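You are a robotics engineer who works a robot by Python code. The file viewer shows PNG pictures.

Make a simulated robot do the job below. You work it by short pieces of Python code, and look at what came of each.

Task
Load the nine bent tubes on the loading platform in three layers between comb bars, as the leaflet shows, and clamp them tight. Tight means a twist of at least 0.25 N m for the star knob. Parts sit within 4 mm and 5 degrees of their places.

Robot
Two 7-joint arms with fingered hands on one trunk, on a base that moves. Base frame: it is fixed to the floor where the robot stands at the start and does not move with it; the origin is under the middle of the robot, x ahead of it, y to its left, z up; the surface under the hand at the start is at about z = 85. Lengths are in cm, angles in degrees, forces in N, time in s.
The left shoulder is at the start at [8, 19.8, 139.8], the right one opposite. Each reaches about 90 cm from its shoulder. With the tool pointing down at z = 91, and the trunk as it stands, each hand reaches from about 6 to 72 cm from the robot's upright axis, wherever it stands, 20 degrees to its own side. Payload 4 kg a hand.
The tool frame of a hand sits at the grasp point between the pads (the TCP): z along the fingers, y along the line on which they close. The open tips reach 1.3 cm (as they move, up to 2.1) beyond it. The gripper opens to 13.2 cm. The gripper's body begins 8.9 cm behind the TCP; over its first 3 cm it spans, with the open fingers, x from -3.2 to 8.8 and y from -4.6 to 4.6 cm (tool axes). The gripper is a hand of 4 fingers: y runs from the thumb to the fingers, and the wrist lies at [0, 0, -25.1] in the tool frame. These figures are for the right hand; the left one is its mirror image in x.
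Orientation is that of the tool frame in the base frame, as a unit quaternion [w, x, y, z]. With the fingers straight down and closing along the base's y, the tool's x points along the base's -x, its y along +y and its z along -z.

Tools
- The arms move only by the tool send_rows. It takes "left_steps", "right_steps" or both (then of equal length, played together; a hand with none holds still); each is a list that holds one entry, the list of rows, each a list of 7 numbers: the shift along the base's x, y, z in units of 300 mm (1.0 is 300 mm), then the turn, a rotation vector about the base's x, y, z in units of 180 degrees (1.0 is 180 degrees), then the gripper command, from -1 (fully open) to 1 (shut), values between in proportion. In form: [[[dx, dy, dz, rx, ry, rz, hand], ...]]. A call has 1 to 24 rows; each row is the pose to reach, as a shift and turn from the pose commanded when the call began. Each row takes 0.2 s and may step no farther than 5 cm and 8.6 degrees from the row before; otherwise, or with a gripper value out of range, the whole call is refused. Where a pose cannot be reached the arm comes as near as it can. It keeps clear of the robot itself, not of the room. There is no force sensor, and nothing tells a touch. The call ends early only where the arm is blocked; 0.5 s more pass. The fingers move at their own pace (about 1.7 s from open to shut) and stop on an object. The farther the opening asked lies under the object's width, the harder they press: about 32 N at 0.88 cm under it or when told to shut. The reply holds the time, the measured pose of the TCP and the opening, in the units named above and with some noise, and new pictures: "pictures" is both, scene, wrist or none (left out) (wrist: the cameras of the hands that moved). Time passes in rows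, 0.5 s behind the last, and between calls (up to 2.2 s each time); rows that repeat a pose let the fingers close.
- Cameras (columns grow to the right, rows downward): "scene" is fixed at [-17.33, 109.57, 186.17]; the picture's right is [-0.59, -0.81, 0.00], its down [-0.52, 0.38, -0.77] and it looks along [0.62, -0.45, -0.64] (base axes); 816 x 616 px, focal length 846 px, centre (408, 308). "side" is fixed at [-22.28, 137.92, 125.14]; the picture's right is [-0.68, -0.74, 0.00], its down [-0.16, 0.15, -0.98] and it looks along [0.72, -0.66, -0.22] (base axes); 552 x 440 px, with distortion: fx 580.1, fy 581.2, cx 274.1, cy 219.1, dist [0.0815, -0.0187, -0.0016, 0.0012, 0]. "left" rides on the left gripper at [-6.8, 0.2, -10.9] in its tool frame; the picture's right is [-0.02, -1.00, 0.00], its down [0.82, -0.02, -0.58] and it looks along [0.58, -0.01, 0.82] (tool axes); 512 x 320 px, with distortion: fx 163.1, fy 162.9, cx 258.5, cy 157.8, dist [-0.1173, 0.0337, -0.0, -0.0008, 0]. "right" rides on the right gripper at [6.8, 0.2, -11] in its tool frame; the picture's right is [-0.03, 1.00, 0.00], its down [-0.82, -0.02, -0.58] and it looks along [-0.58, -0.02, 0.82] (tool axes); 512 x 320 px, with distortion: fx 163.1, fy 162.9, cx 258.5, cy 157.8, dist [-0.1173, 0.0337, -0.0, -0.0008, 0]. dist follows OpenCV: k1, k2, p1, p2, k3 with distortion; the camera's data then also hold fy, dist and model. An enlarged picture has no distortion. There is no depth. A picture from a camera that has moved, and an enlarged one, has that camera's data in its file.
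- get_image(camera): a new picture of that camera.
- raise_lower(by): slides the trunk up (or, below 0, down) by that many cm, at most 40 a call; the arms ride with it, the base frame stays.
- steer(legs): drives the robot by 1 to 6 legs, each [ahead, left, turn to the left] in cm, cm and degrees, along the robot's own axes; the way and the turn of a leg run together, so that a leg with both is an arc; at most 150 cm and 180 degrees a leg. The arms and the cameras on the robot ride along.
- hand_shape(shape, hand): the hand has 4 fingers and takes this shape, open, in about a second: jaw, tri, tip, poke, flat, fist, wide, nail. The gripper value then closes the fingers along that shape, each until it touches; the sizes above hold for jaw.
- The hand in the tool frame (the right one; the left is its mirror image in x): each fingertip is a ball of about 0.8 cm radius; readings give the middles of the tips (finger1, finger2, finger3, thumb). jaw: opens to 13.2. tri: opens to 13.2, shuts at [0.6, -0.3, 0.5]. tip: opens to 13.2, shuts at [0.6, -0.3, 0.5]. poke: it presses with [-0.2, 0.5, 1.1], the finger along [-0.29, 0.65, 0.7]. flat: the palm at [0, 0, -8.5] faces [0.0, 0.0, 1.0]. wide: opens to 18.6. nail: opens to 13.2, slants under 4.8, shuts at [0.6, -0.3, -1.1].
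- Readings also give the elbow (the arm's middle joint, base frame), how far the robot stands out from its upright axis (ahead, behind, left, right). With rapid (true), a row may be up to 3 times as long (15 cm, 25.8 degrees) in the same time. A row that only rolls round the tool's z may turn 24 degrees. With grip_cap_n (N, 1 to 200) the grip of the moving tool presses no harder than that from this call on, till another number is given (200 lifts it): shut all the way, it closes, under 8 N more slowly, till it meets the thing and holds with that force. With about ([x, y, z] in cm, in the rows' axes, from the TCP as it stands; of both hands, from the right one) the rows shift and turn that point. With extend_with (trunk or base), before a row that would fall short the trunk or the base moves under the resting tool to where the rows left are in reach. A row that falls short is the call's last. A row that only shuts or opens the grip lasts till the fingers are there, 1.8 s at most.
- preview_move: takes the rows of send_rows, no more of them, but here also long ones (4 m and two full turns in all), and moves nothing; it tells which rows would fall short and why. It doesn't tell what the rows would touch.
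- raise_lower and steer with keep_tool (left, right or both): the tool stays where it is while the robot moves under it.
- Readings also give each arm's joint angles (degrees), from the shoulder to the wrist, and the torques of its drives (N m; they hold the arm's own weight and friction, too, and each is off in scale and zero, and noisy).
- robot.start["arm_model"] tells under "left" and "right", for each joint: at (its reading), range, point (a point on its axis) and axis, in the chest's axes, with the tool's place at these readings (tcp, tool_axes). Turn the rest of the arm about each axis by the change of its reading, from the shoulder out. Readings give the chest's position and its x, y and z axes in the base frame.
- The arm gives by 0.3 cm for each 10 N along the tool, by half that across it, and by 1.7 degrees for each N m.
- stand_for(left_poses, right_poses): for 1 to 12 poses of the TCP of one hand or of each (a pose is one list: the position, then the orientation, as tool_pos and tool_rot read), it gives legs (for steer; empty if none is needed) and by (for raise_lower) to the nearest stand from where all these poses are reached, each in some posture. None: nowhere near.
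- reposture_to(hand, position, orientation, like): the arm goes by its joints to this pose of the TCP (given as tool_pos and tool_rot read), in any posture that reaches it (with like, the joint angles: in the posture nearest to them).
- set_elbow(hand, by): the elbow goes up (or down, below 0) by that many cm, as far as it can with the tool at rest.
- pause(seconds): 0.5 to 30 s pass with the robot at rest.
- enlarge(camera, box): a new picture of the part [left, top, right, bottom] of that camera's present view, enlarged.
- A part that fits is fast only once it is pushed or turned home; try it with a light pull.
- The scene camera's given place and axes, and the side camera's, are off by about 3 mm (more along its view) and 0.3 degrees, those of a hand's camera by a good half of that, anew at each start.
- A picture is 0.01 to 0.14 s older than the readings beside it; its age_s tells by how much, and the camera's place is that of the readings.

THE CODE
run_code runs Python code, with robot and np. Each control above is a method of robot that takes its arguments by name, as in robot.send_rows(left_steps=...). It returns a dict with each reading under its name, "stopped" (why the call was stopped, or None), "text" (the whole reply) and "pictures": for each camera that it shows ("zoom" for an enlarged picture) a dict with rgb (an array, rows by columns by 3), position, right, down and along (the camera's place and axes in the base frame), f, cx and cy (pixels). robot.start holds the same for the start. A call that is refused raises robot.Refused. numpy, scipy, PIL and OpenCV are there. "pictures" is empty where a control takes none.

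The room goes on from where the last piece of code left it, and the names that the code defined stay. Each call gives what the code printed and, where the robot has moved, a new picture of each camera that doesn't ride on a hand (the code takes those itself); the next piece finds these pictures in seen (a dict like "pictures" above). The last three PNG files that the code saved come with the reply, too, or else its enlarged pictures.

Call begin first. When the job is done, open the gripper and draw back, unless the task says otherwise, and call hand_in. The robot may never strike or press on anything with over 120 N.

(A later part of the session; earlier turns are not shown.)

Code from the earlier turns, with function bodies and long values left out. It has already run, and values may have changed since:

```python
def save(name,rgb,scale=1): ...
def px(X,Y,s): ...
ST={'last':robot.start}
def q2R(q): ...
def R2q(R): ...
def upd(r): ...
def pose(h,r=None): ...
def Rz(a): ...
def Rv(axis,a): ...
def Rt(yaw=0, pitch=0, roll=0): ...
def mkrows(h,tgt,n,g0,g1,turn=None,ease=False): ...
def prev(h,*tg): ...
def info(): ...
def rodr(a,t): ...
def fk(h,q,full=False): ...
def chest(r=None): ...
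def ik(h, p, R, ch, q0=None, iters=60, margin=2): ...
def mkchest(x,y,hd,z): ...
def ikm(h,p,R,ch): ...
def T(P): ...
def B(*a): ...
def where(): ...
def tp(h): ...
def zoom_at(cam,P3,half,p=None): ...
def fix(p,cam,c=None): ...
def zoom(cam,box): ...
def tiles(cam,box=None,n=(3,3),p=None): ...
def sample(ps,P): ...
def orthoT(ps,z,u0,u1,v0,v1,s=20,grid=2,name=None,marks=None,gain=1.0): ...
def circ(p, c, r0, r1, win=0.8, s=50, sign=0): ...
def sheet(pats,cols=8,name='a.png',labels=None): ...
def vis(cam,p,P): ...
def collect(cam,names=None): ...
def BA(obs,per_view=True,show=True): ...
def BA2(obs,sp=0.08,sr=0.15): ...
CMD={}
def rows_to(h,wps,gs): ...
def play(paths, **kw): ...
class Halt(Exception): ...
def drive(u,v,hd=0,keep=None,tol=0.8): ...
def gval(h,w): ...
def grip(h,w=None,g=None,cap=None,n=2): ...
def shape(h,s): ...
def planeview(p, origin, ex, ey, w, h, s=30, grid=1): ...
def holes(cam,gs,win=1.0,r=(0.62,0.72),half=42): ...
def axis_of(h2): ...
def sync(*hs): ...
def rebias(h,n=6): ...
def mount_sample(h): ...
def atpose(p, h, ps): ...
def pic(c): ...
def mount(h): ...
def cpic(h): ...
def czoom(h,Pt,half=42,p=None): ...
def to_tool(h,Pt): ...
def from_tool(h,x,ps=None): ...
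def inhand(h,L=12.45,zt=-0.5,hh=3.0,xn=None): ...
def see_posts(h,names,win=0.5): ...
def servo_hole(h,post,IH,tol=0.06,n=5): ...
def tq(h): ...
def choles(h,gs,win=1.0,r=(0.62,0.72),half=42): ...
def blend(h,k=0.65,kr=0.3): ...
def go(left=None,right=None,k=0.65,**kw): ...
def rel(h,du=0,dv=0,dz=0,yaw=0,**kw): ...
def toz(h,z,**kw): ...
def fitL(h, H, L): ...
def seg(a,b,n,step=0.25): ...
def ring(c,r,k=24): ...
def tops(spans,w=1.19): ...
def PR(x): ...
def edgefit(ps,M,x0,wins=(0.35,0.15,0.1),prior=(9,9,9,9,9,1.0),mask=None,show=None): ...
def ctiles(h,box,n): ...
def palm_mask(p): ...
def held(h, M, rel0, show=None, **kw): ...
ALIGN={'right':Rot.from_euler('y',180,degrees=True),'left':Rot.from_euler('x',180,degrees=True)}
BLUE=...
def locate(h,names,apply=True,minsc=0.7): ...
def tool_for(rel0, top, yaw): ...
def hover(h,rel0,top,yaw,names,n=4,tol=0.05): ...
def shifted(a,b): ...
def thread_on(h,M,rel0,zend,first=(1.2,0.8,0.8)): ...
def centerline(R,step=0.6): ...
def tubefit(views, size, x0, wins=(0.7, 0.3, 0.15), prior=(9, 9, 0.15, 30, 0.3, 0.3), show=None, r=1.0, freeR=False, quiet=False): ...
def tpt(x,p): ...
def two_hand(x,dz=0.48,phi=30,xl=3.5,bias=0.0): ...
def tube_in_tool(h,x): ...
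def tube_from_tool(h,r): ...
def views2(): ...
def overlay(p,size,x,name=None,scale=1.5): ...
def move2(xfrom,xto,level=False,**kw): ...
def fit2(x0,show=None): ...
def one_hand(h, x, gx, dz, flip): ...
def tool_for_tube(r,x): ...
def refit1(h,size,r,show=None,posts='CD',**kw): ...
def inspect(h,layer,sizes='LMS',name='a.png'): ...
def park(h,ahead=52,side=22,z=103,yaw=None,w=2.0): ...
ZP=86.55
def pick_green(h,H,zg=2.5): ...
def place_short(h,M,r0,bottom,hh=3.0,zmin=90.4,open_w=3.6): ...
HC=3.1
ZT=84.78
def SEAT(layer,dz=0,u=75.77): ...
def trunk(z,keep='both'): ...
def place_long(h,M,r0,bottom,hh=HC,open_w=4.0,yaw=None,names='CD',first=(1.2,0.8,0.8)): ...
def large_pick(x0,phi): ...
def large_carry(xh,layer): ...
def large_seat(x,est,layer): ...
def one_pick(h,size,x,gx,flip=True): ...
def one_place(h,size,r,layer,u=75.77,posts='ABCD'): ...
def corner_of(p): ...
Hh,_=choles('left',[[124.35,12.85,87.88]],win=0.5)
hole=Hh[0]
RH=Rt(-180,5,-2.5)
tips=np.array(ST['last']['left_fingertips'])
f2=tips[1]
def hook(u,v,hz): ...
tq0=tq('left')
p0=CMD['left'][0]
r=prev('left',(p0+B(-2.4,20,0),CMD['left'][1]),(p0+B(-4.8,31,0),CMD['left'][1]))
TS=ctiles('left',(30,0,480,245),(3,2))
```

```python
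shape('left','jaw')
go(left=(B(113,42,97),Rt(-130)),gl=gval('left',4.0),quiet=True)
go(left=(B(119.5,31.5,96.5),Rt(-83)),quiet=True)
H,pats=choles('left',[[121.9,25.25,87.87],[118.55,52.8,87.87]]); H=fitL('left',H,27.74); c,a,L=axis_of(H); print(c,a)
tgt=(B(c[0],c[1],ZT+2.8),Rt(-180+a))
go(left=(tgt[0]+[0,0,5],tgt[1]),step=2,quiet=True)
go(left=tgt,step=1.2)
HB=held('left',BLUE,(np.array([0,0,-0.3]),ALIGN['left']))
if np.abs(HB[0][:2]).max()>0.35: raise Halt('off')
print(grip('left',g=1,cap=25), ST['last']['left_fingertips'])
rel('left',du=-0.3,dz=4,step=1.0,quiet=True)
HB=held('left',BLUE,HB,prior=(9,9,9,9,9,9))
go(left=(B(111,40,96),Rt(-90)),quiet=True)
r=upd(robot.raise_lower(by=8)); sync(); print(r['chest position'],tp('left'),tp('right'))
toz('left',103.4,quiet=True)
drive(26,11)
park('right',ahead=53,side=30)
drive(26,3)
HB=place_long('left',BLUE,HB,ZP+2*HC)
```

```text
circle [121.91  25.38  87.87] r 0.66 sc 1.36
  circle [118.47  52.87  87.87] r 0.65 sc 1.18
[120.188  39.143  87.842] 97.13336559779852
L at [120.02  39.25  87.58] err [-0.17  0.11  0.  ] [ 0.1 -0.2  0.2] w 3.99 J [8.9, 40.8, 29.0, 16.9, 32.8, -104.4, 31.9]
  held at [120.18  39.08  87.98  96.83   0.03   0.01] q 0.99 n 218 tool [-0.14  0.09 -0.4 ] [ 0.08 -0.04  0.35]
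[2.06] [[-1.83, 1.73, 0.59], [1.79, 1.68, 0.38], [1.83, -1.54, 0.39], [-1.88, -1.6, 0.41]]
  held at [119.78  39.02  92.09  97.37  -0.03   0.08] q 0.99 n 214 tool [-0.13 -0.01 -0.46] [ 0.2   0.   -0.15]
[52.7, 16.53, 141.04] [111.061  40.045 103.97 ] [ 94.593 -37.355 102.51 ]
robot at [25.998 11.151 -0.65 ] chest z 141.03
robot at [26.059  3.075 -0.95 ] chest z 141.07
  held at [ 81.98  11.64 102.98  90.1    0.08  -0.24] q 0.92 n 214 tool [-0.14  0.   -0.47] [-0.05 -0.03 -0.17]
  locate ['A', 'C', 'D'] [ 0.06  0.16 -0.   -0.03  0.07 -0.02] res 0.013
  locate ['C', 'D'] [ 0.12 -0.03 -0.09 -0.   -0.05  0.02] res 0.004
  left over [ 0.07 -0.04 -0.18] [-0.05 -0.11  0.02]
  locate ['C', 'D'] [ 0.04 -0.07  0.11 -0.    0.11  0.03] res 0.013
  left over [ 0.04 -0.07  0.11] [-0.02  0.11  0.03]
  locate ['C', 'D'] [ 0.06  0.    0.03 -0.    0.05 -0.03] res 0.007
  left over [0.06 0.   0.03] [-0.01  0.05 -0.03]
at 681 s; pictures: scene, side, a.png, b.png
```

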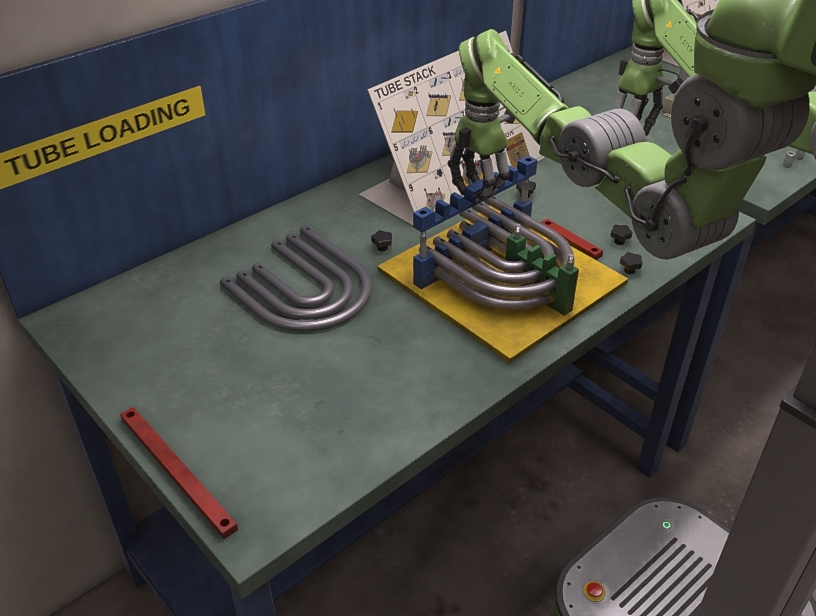

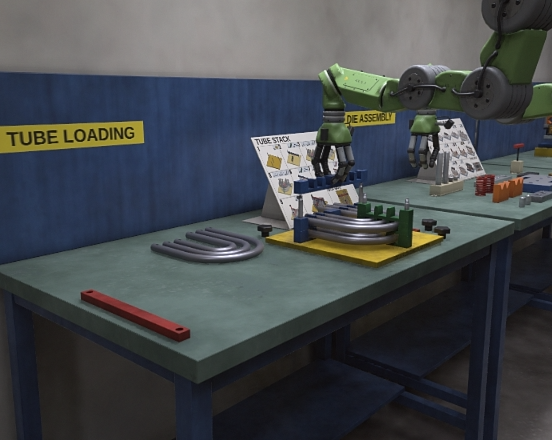

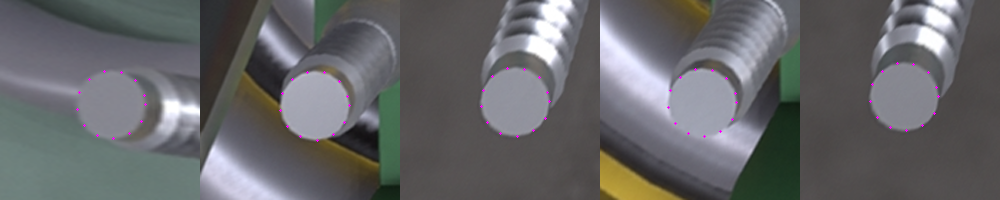

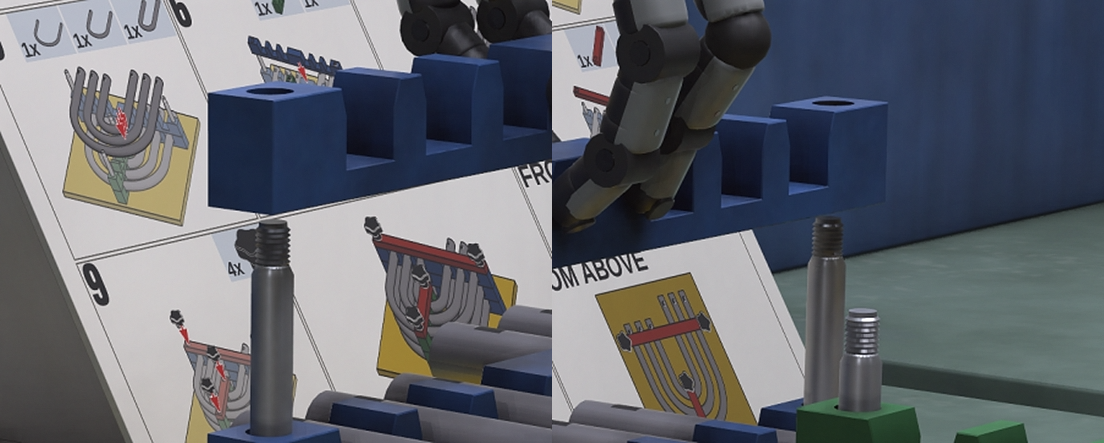

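```python
cur=thread_on('left',BLUE,HB,ZP+3*HC+HB[0][2]+0.15)
print(grip('left',4.0)); toz('left',103,step=2,quiet=True)
save('b.png',zoom_at('side',B(78,11.4,94),65)['rgb'],1.5)
go(left=(B(80,26,103),Rt(-180)),quiet=True,gl=gval('left',10.0))
park('right',ahead=50,side=24,z=103)
drive(26,26); drive(31,26)
go(left=(B(91,42,101),Rt(-180)),quiet=True,gl=-1)
V1=ctiles('left',(90,0,430,240),(3,2))
XN={s:tubefit(V1,s,[98.6,42,ZT+1,0,0,0],wins=(0.8,0.4,0.2,0.15),show='a.png' if s=='L' else None) for s in 'LMS'}
```

```text
held at [ 85.32  11.47 101.54  89.39   0.25   0.17] q 0.93 n 217 tool [-0.11  0.01 -0.47] [ 0.06 -0.28  0.48]
  z 101.07 dz err -0.04 shift 0.03 0.71 tq [-0.2 -0.7  0.3  0.1  0.1 -0.1  0. ]
  held at [ 85.32  11.47 100.74  89.41   0.24   0.22] q 0.97 n 217 tool [-0.11  0.01 -0.47] [ 0.12 -0.27  0.46]
  z 100.27 dz err -0.05 shift 0.03 0.7 tq [-0.4 -0.6 -0.3  0.   0.   0.   0. ]
  held at [85.32 11.48 99.94 89.7   0.42  0.16] q 0.95 n 221 tool [-0.11  0.01 -0.47] [ 0.06 -0.45  0.17]
  z 99.47 dz err -0.11 shift 0.03 0.55 tq [-0.2 -0.9 -0.2 -0.1  0.1 -0.2 -0. ]
  held at [85.32 11.48 96.93 89.71  0.31  0.32] q 0.97 n 216 tool [-0.11  0.01 -0.47] [ 0.22 -0.34  0.16]
  z 96.47 dz err 0.01 shift 0.03 0.53 tq [-0.   0.2  0.4 -0.1 -0.1  0.  -0. ]
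  held at [85.31 11.48 96.02 89.64  0.22 -0.03] q 0.97 n 214 tool [-0.1   0.   -0.49] [-0.13 -0.24  0.24]
  z 95.53 dz err 0.2 shift 0.04 0.47 tq [-1.  -4.1 -3.  -0.9  0.1 -0.1  0. ]
[4.07]
R at [ 75.98 -20.51 103.17] err [-0.09  0.37  0.17] [ 0.1 -0.1  0.1] w 2.01 J [4.8, -13.8, 77.2, 49.9, 119.4, 148.7, 23.8]
robot at [26.311 26.035  0.05 ] chest z 140.17
robot at [30.66  25.808  0.05 ] chest z 140.26
L at [ 90.45  41.98 101.08] err [-0.55 -0.02  0.08] [-0.  -0.1  0.2] w 13.07 J [-4.1, 13.9, 57.6, 33.4, 48.2, -131.8, -37.5]
  tube L [99.31 41.45 85.63 -0.1  -0.   -0.01] q 0.91 n 210
  tube M [98.91 41.63 85.64 -0.17 -0.01 -0.01] q 0.93 n 172
  tube S [98.88 41.63 85.66 -0.15  0.01 -0.  ] q 0.90 n 134
at 701 s; pictures: scene, side, b.png, a.png
```

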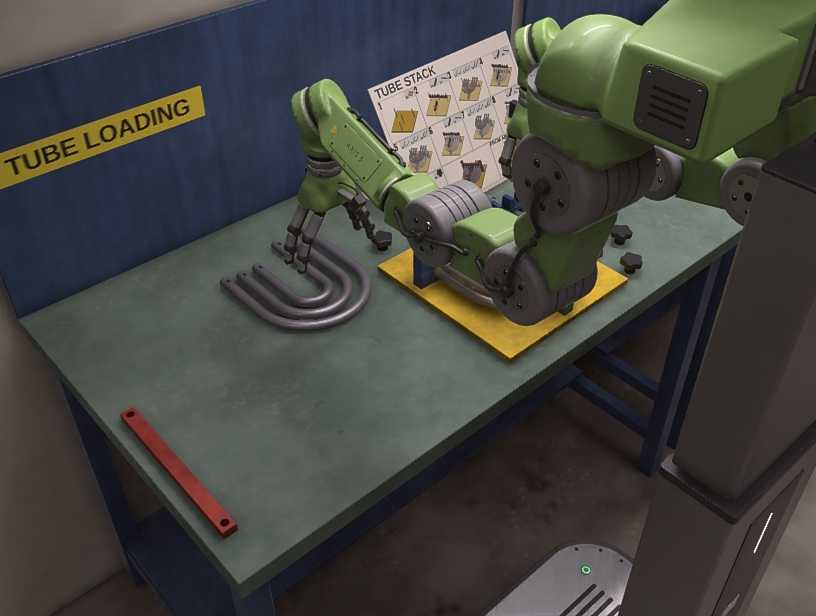

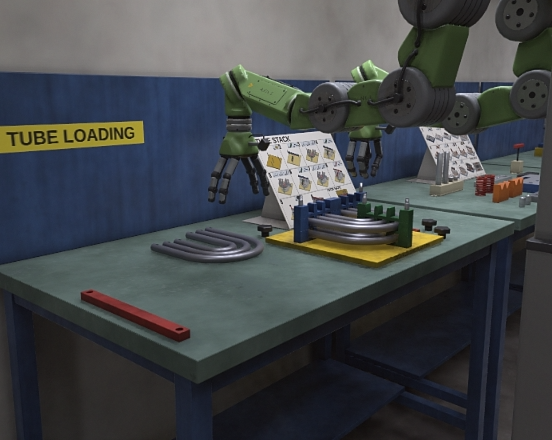

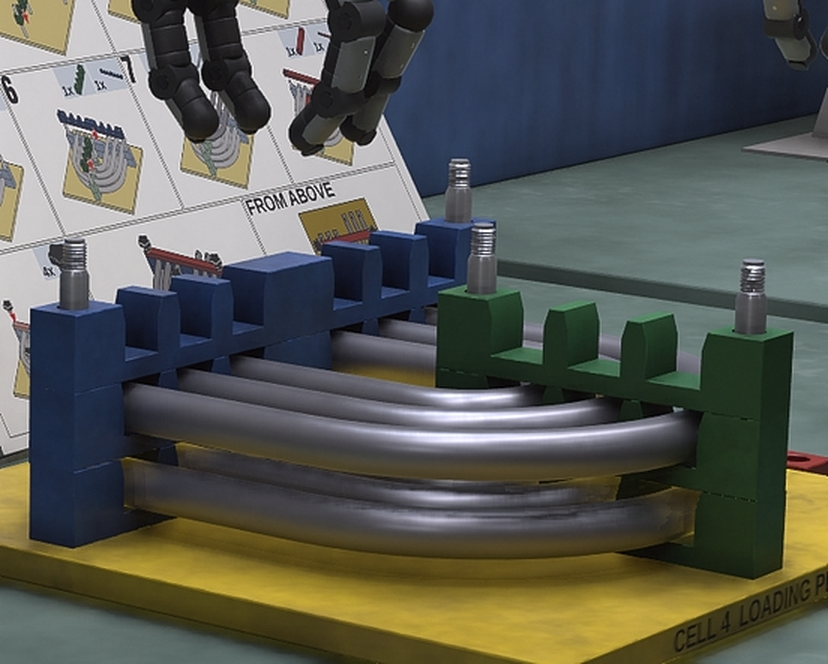

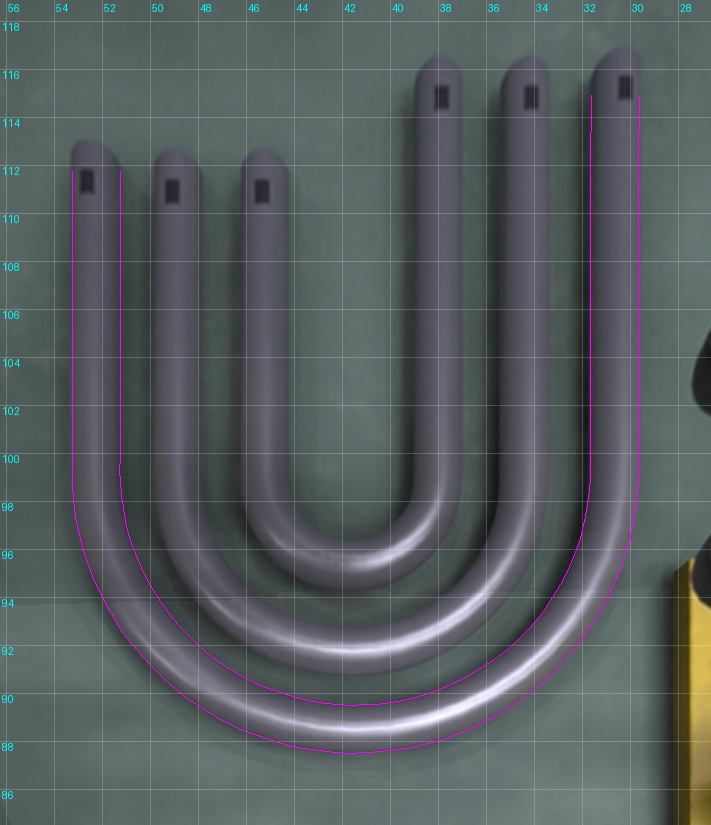

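```python
go(left=(B(86,43,98),Rt(-130)),gl=gval('left',10.0),quiet=True)
go(left=(B(84.5,41.45,91),Rt(-90)),step=2)
V1=ctiles('left',(60,0,460,240),(3,2))
xL=tubefit(V1,'L',XN['L']); xM=tubefit(V1,'M',XN['M'])
mid=((xL[0]-10.65)+(xM[0]-6.97))/2; tips=np.array(ST['last']['left_fingertips']); ty=np.abs(tips[:,1]).mean(); print(mid,ty,tips[:,2].mean())
go(left=(B(mid-ty,xL[1],ZT+1.0+1.05+tips[:,2].mean()),Rt(-90)),step=0.7)
print(ST['last']['left_fingertips'])
rel('left',-1.2,0.1,0,step=0.4,k=0,quiet=True)
rel('left',-0.5,0.0,-0.6,step=0.3,k=0,quiet=True)
rel('left',-6,0.6,0,step=0.8,k=0)
save('a.png',zoom_at('side',B(90,41,87),95)['rgb'],1.5)
V1=ctiles('left',(30,0,480,240),(3,2))
orthoT(V1,ZT+1,76,112,24,58,s=20,grid=2,name='b.png');
```

```text
L at [84.52 41.53 91.08] err [0.02 0.08 0.08] [ 0.2 -0.1  0. ] w 9.86 J [-5.5, -5.1, 67.8, 29.8, 36.5, -112.5, 42.3]
  tube L [99.18 41.54 85.62 -0.27  0.   -0.03] q 0.93 n 136
  tube M [98.78 41.72 85.64 -0.26 -0.01 -0.01] q 0.89 n 132
90.17258737684853 5.785 0.53
L at [84.31 41.47 87.34] err [-0.08 -0.06 -0.02] [ 0.2 -0.1 -0.1] w 9.87 J [-5.4, -3.3, 61.7, 29.4, 33.3, -106.0, 38.9]
[[-1.92, 5.78, 0.6], [1.8, 5.8, 0.49], [1.8, -5.79, 0.5], [-1.76, -5.77, 0.53]]
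L at [76.7  42.21 86.75] err [0.07 0.01 0.  ] [ 0.2 -0.3 -0.1] w 10.01 J [-5.4, -26.3, 73.7, 41.5, 34.0, -107.5, 39.6]
at 714 s; pictures: scene, side, a.png, b.png
```

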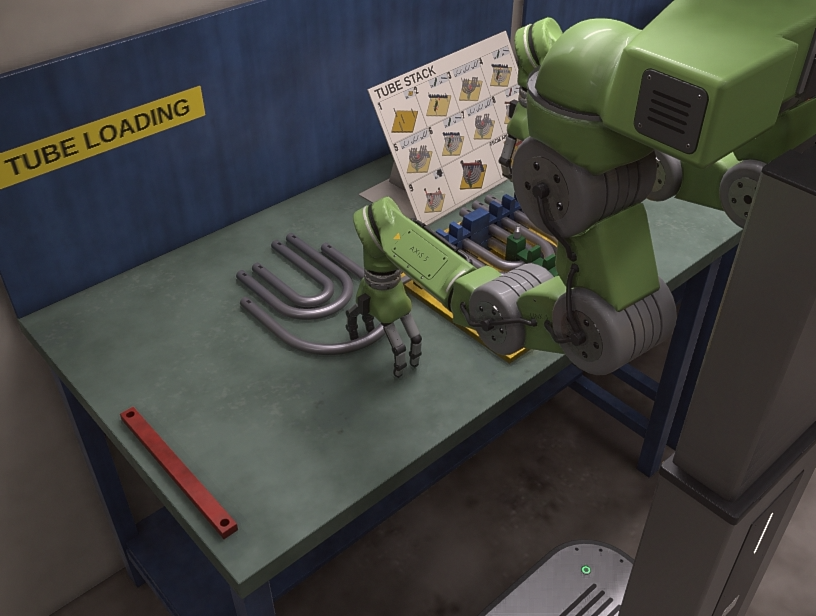

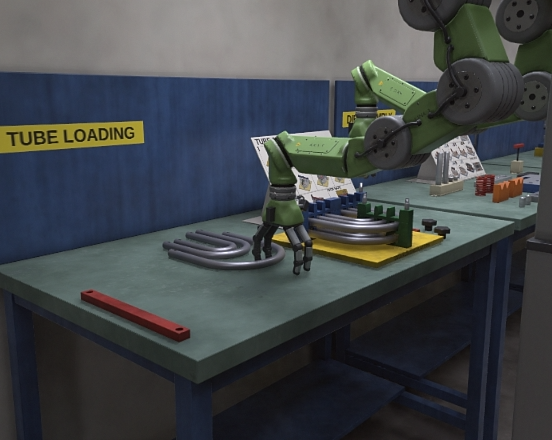

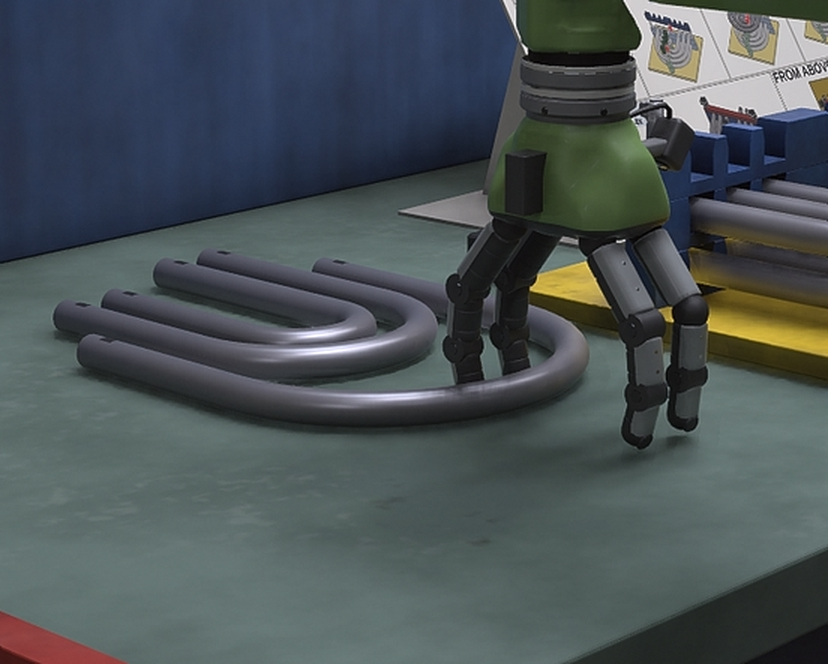

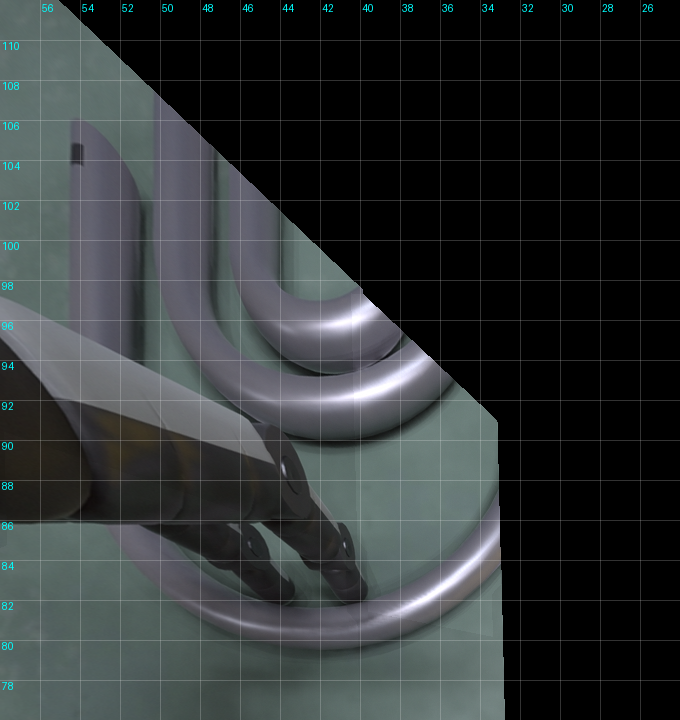

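```python
rel('left',0.6,0,0,k=0,quiet=True)
drive(21,26,keep='left'); print(tp('left'),tp('right'))
rel('left',-10.5,1.6,0,step=0.8,k=0)
rel('left',0.4,0,0,k=0,quiet=True); rel('left',0,0,4,step=1,quiet=True)
go(left=(B(74,50,100),Rt(-135)),quiet=True,gl=gval('left',3.2)); go(left=(B(76,50,102),Rt(-180)),quiet=True)
drive(28,36)
go(left=(B(80,52,102),Rt(-180)),quiet=True)
V1=ctiles('left',(40,0,440,230),(3,2))
x0=tubefit(V1,'L',[81.7,43.4,ZT+1,0,0,0],wins=(1.5,1.0,0.5,0.25,0.15),show='a.png')
```

```text
robot at [21.483 25.797  0.05 ] chest z 139.95
[77.325 42.175 86.82 ] [ 71.594   2.831 103.17 ]
L at [66.89 43.87 86.77] err [ 0.07  0.09 -0.05] [-0.  -0.2 -0.2] w 9.95 J [-3.2, -27.6, 75.0, 41.1, 33.7, -107.0, 37.1]
robot at [27.636 36.605 -0.05 ] chest z 139.58
  tube L [81.55 43.54 85.7  -0.41 -0.03 -0.03] q 0.93 n 198
at 733 s; pictures: scene, side, a.png
```

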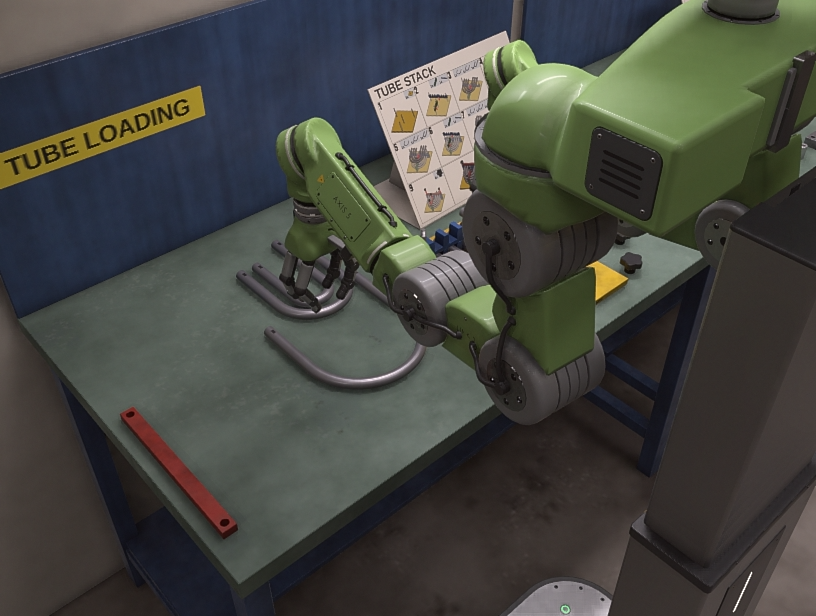

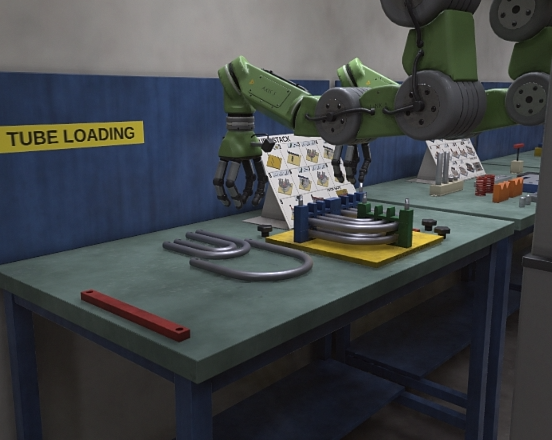

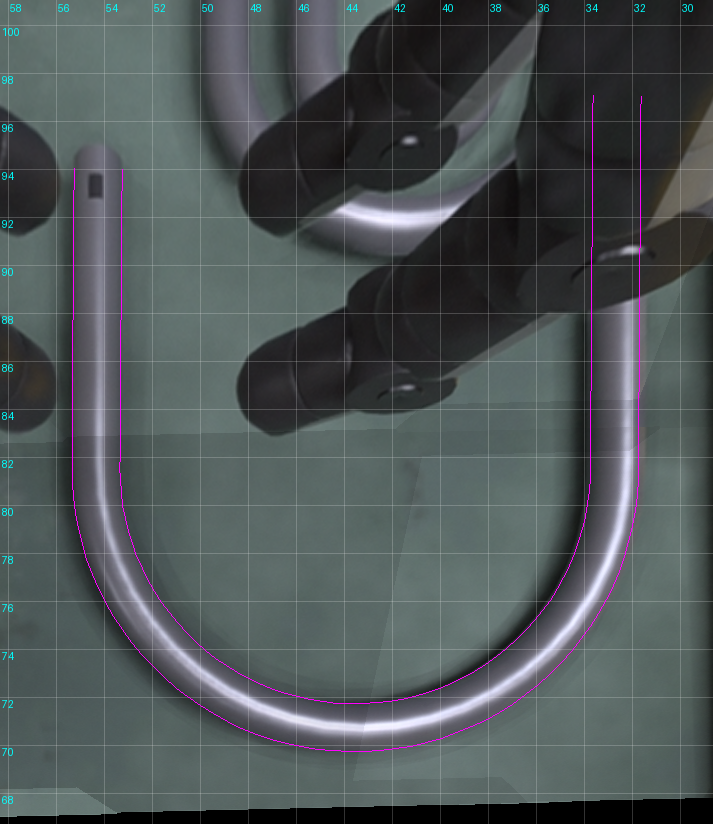

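```python
r=upd(robot.raise_lower(by=3.2)); sync(); print(r['chest position'])
x0[2]=ZT+1; x0[4:]=0
xh=large_pick(x0,30)
if abs(xh[4:]).max()>3: raise Halt('tilted')
x,est=large_carry(xh,2)
```

```text
[24.02, 38.91, 142.45]
  tube L [81.56 43.45 85.79 -0.33 -0.02 -0.04] q 0.95 n 203
  tube L [81.56 43.64 85.82 -0.58 -0.   -0.01] q 0.92 n 120
  tube L [81.47 43.52 85.81 -0.42 -0.01  0.  ] q 0.81 n 151
L at [84.98 54.32 86.34] err [-0.14 -0.1  -0.06] [-0.2 -0.1  0.2] w 3.1 J [-2.2, 13.2, 38.4, 32.4, 31.4, -100.9, -57.0]
R at [76.17 34.33 86.47] err [0.08 0.01 0.07] [-0.1 -0.3 -0.2] w 3.23 J [-23.7, 4.6, 26.5, 62.9, 141.8, 114.6, 106.4]
[[-1.74, 2.23, 0.56], [1.83, 2.42, 0.51], [1.82, -2.49, 0.5], [-1.8, -2.39, 0.45]] [[1.76, 2.38, 0.49], [-1.87, 2.36, 0.48], [-1.77, -2.42, 0.49], [1.72, -2.35, 0.45]]
[1.54, 1.73]
  tube L [81.53 43.52 89.4  -0.53 -0.34 -0.07] q 0.79 n 434
robot at [22.085  3.927  0.05 ] chest z 142.3
  expected [ 75.97  11.16 101.47  -0.43  -0.5   -0.17]
  locate ['C', 'B'] [-0.08  0.05  0.16 -0.16 -0.07 -0.07] res 0.014
  locate ['C'] [-0.05  0.06 -0.01  0.    0.    0.01] res 0.002
  tube L [ 75.84  11.22 101.59  -0.65  -0.47  -0.15] q 0.74 n 639
L at [79.23 22.45 97.68] err [-0.02  0.12 -0.06] [ 0.3  0.2 -0. ] w 1.53 J [-2.0, 4.8, 60.0, 34.1, 42.4, -122.2, -45.7]
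R at [70.53  2.18 97.68] err [0.   0.06 0.04] [-0.2  0.1 -0.1] w 1.78 J [-23.9, -0.9, 44.2, 66.9, 124.2, 142.1, 88.2]
  by readings [[75.74 11.56 97.15]
 [75.78 11.48 97.24]]
  locate ['C', 'B'] [-0.19  0.37  0.11 -0.34 -0.22 -0.19] res 0.039
  locate ['C'] [-0.07  0.09 -0.02 -0.01  0.    0.02] res 0.004
  tube L [75.69 11.47 97.15  0.25 -0.29 -0.14] q 0.74 n 632
at 754 s; pictures: scene, side, a.png, b.png
```

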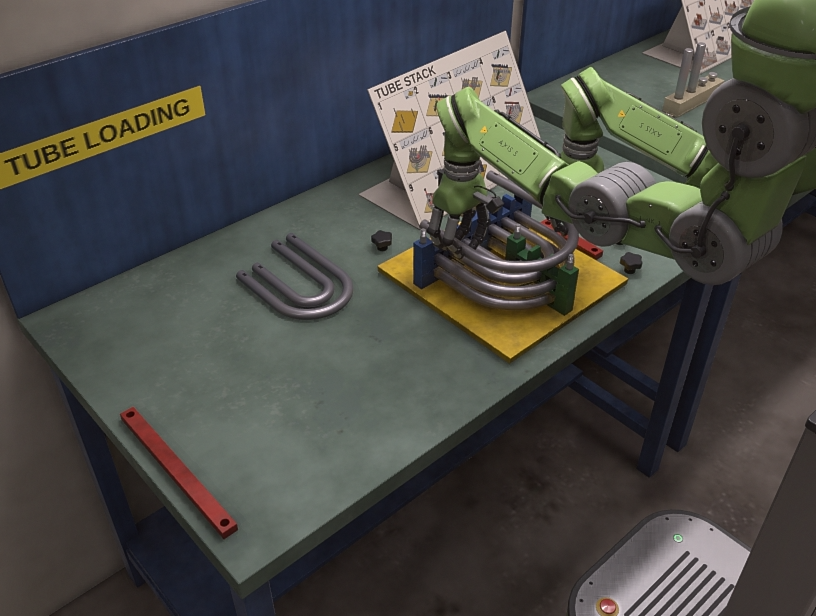

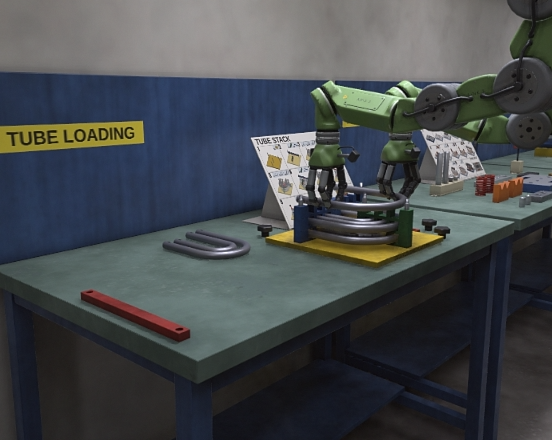

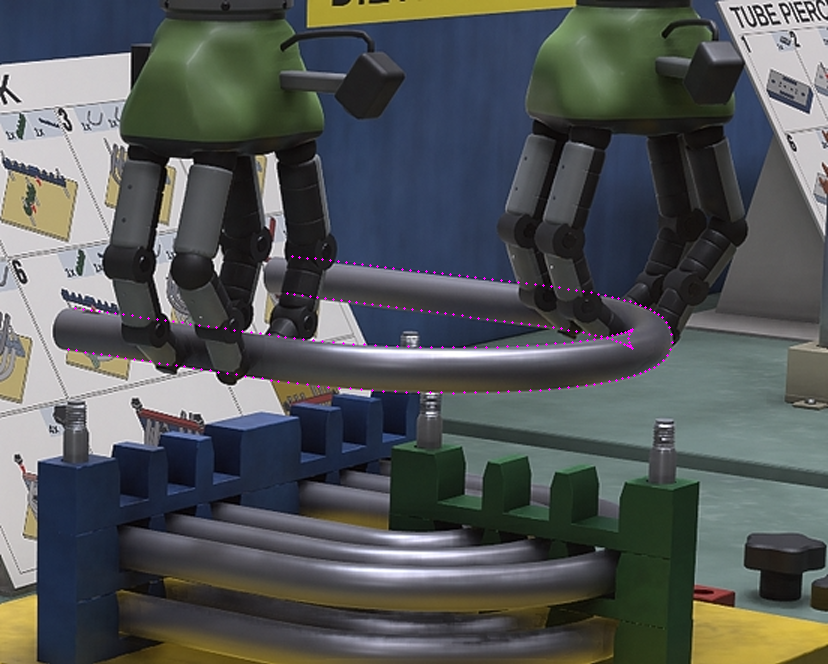

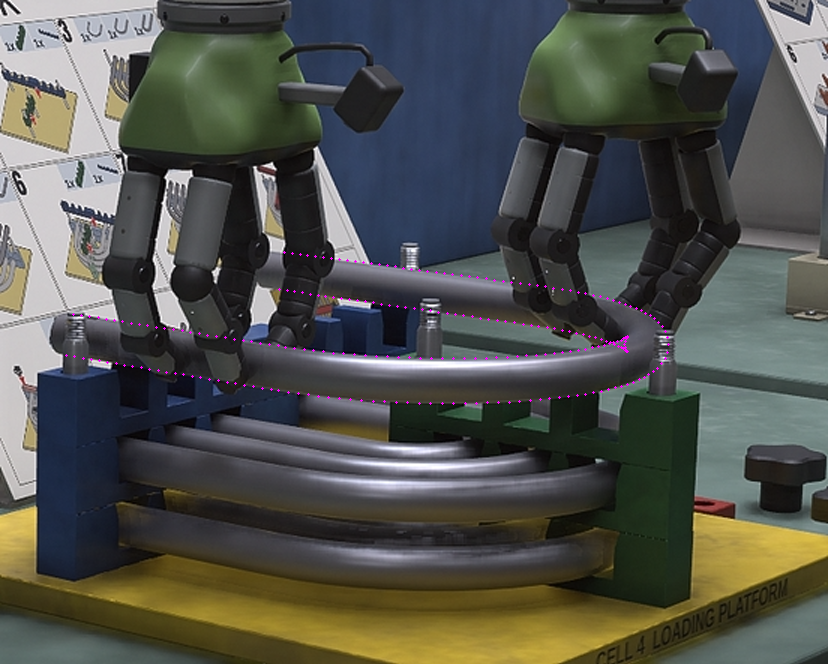

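```python
HC=3.14; ZP=86.56
large_seat(x,est,2)
sync()
park('right',ahead=50,side=26,z=103)
go(left=(B(76,24,103),Rt(-90)),quiet=True); go(left=(B(76,24,103),Rt(0)),quiet=True)
drive(22,24); drive(42,24)
shape('left','wide')
go(left=(B(104,41.6,98),Rt(0)))
V1=ctiles('left',(90,0,430,240),(3,2))
xm=tubefit(V1,'M',[98.85,41.65,ZT+1,-0.2,0,0],wins=(0.8,0.4,0.2,0.15),show='b.png')
```

```text
L at [79.31 22.23 96.63] err [ 0.2  -0.4  -0.22] [0.5 0.4 0.1] w 1.53 J [-2.1, 5.3, 58.3, 34.1, 41.4, -120.4, -46.7]
L at [79.16 22.17 95.41] err [ 0.06 -0.46 -0.13] [0.6 0.4 0.1] w 1.53 J [-2.1, 5.6, 56.3, 34.2, 40.0, -118.1, -48.0]
R at [70.54  2.13 95.28] err [ 0.04 -0.02 -0.03] [-0.1  0.1 -0.2] w 1.73 J [-23.8, 0.1, 39.5, 67.9, 128.1, 136.9, 91.9]
[-1.29 -0.82 -0.01 -0.09  0.26  0.09 -0.03] [-0.8  -0.3  -0.15  0.72  0.15  0.04 -0.02]
[3.09, 3.26]
L at [ 79.24  22.37 102.66] err [ 0.14 -0.25 -0.34] [0.5 0.4 0.1] w 3.08 J [-2.0, 4.6, 68.2, 31.2, 47.5, -130.5, -40.5]
robot at [21.889 24.44   0.15 ] chest z 141.46
robot at [41.827 23.719 -0.05 ] chest z 141.57
L at [103.86  41.6   98.27] err [-0.14  0.    0.27] [ 0.   0.2 -0.1] w 18.41 J [-2.4, 20.9, 58.7, 12.8, 37.0, -113.0, 129.2]
  tube M [99.   41.53 85.79  0.12 -0.07 -0.  ] q 0.96 n 172
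at 779 s; pictures: scene, side, a.png, b.png
```

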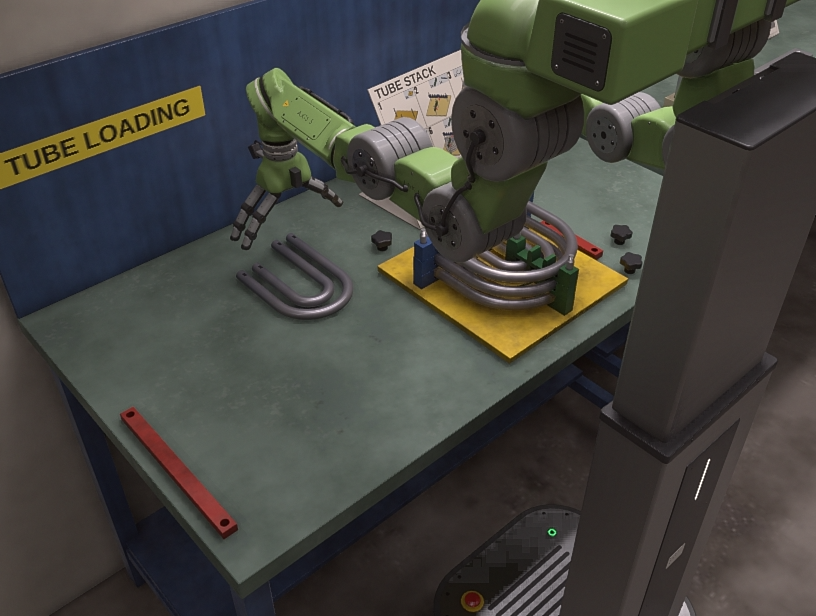

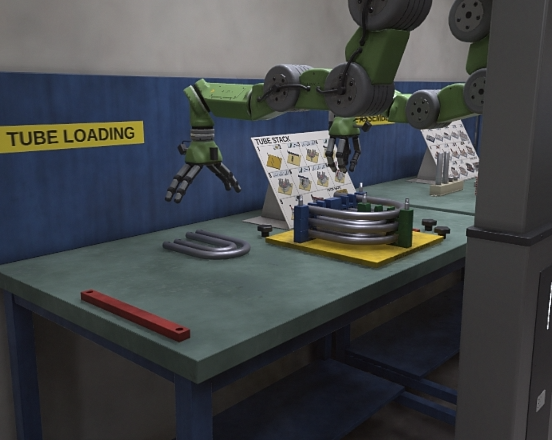

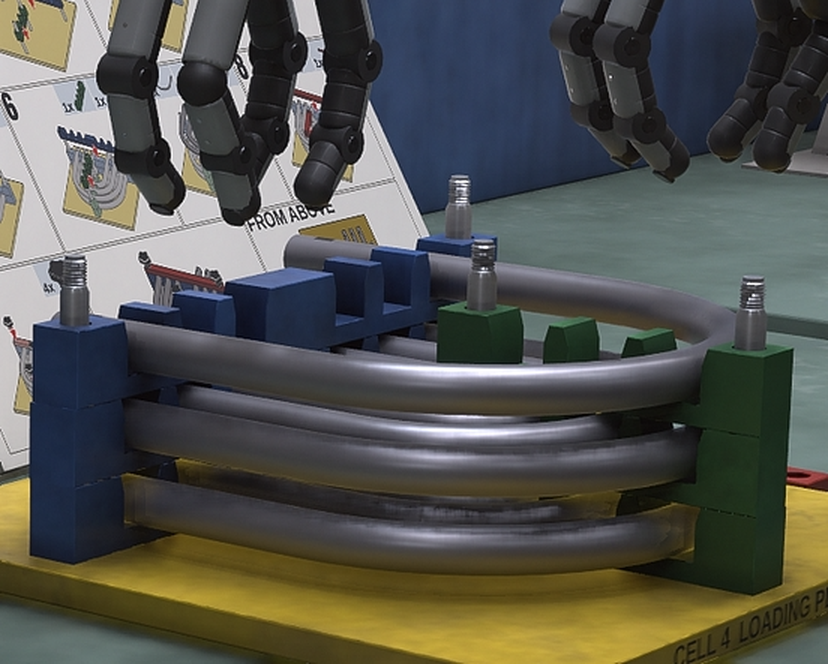

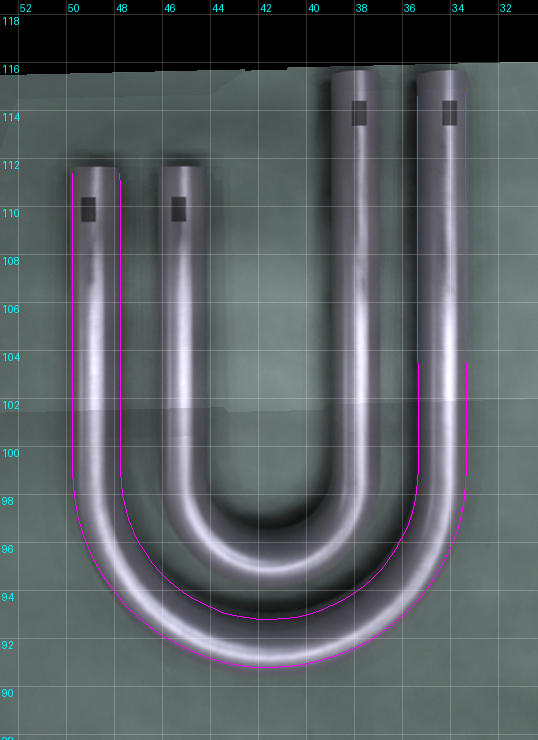

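```python
TM=one_pick('left','M',xm,3.0)
go(left=(B(96,41.5,101.7),Rt(0)),step=2,quiet=True)
TM2,xh=refit1('left','M',TM,posts='')
if shifted(TM,TM2)[0]>0.35: raise Halt('slip')
drive(25,24); drive(25,2)
one_place('left','M',((TM[0]+TM2[0])/2,TM2[1]),2,posts='ABC')
```

```text
tube M [98.79 41.58 85.83  0.2  -0.36 -0.02] q 0.98 n 162
L at [101.95  41.52  85.42] err [ 0.16 -0.07  0.04] [ 0.1 -0.1 -0.1] w 17.46 J [-2.7, 21.3, 41.0, 16.2, 28.0, -93.7, 120.9]
[15.61] [[-1.79, 8.75, -0.35], [1.81, 8.77, -0.45], [1.84, -8.58, -0.19], [-1.82, -8.56, -0.17]]
  tube M [98.71 41.66 88.6   0.02 -0.63 -0.08] q 0.98 n 159
  in tool [ 3.16  0.12 -0.16] moved [0.12 0.66]
  tube M [ 92.91  41.62 101.89  -0.15  -0.59  -0.39] q 0.99 n 158
  in tool [ 3.15  0.11 -0.17] moved [0.02 0.3 ]
robot at [24.977 24.471  0.25 ] chest z 140.56
robot at [24.959  1.135  0.15 ] chest z 140.47
  locate ['A', 'B', 'C'] [ 0.1   0.12  0.01 -0.01  0.01  0.05] res 0.01
  tube M [ 75.84  11.65 101.32   0.08   0.22  -0.01] q 0.82 n 158
  in tool [ 3.09  0.11 -0.16] moved [0.06 0.24]
L at [78.64 11.31 97.36] err [-0.25 -0.02  0.01] [-0.2 -0.1  0. ] w 15.5 J [-12.3, -4.1, 82.4, 16.1, 38.8, -116.4, 141.3]
L at [78.85 11.3  95.07] err [-0.04 -0.03 -0.13] [-0.2 -0.1  0. ] w 15.5 J [-12.3, -3.1, 78.5, 16.5, 36.9, -112.7, 139.4]
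[-0.43  0.49 -0.21 -0.02 -0.06  0.18 -0.04]
[16.71]
at 805 s; pictures: scene, side, b.png
```

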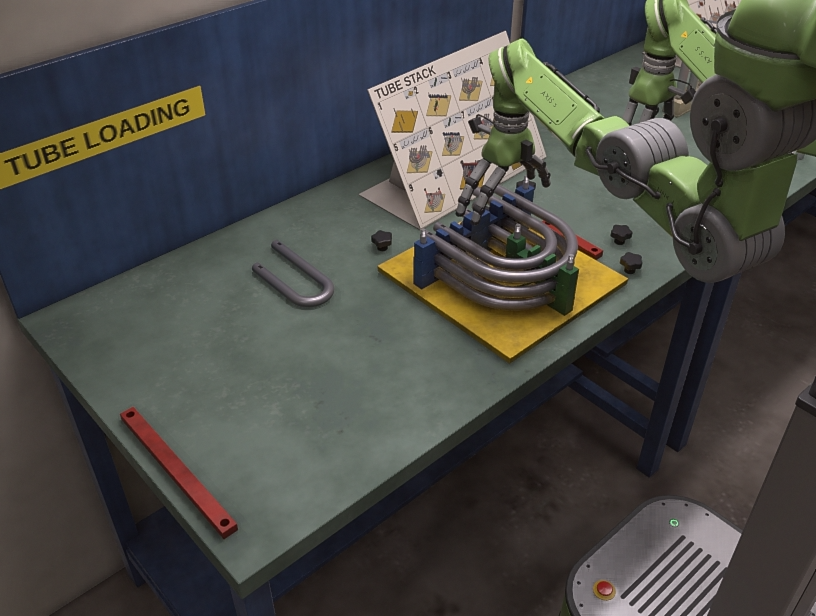

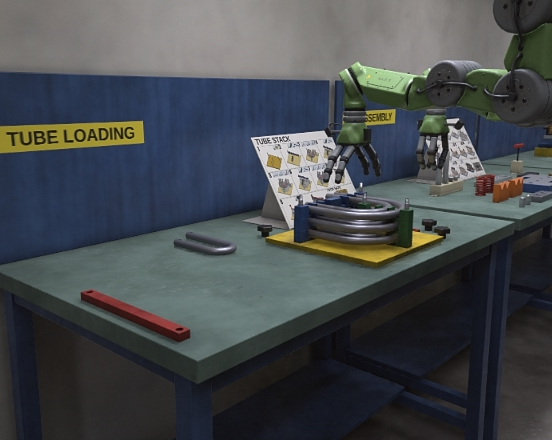

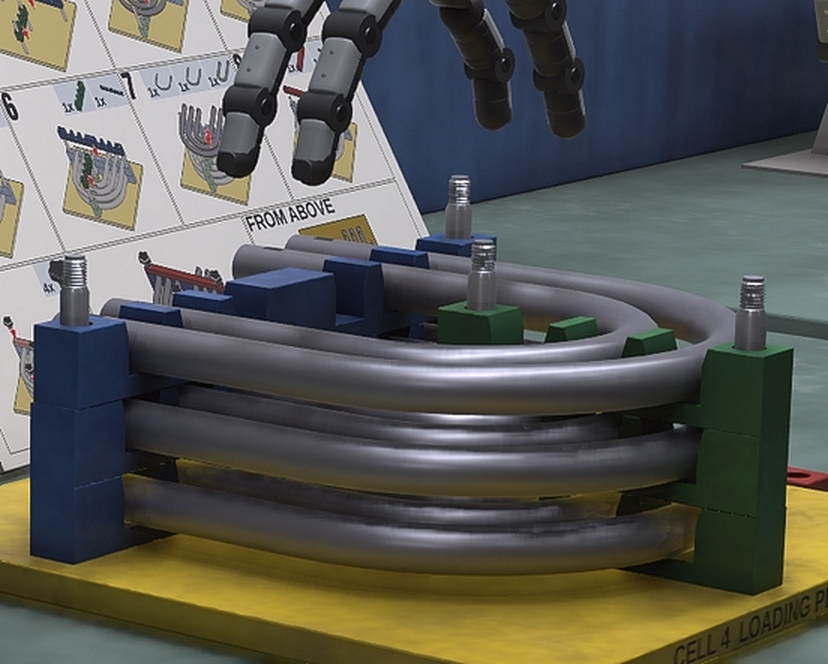

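```python
shape('left','jaw'); grip('left',11)
drive(25,24); drive(43,24)
go(left=(B(103,41.6,96),Rt(0)),quiet=True)
xs=tubefit(ctiles('left',(130,0,390,240),(2,2)),'S',[98.85,41.6,ZT+1,0,0,0])
TM=one_pick('left','S',xs,4.3)
go(left=(B(97,41.5,102.4),Rt(0)),step=2,quiet=True)
TM2,xh=refit1('left','S',TM,posts='')
if shifted(TM,TM2)[0]>0.35: raise Halt('slip')
drive(25,24); drive(25,2)
one_place('left','S',((TM[0]+TM2[0])/2,TM2[1]),2,u=75.72,posts='ABC')
grip('left',g=-1)
inspect('left',2,'LMS');
```

```text
robot at [25.012 24.718 -0.15 ] chest z 140.48
robot at [43.205 24.032 -0.05 ] chest z 140.53
  tube S [98.8  41.64 85.67 -0.11  0.    0.  ] q 0.92 n 134
  tube S [98.92 41.65 85.82 -0.15 -0.02  0.  ] q 0.93 n 128
L at [103.26  41.67  86.42] err [ 0.05  0.04 -0.13] [-0.3  0.   0.4] w 10.78 J [-1.7, 18.6, 47.6, 12.8, 28.7, -94.3, 120.4]
[8.3] [[-1.79, 4.89, 0.45], [1.87, 4.96, 0.54], [1.79, -5.25, 0.47], [-1.87, -5.16, 0.51]]
  tube S [98.61 41.58 88.86 -0.38 -0.38  0.61] q 0.98 n 128
  in tool [ 4.51 -0.1   0.72] moved [0.38 0.75]
  tube S [ 92.64  41.4  101.63  -0.38  -0.08   0.77] q 0.99 n 128
  in tool [ 4.46 -0.1   0.71] moved [0.05 0.24]
robot at [24.676 23.777 -0.15 ] chest z 140.5
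robot at [24.87   2.742 -0.15 ] chest z 140.48
  locate ['A', 'B', 'C'] [ 0.05  0.03 -0.06  0.01  0.05  0.02] res 0.012
  tube S [ 75.83  11.57 101.14   0.11  -0.33  -0.04] q 0.84 n 128
  in tool [ 4.43 -0.09  0.7 ] moved [0.06 0.38]
L at [80.32 11.64 98.42] err [0.14 0.09 0.18] [-0.1 -0.   0.2] w 8.29 J [-12.3, 0.2, 83.6, 9.4, 38.4, -113.9, 140.4]
L at [80.1  11.49 96.02] err [-0.07 -0.06 -0.14] [-0.1  0.1  0.1] w 8.29 J [-12.4, 0.1, 80.5, 10.2, 36.5, -110.4, 138.6]
[-0.07  1.06  0.27 -0.39  0.28  0.17  0.  ]
[9.55]
  locate ['A', 'B', 'C', 'D'] [0.07 0.06 0.09 0.   0.11 0.  ] res 0.008
  tube L [75.63 11.36 94.84  0.44 -0.23  0.06] q 0.79 n 200
  tube M [75.55 11.52 94.92  0.19  0.03  0.06] q 0.68 n 169
  tube S [75.82 11.47 94.95 -0.22  0.15  1.15] q 0.66 n 131
at 839 s; pictures: scene, side, b.png, a.png
```

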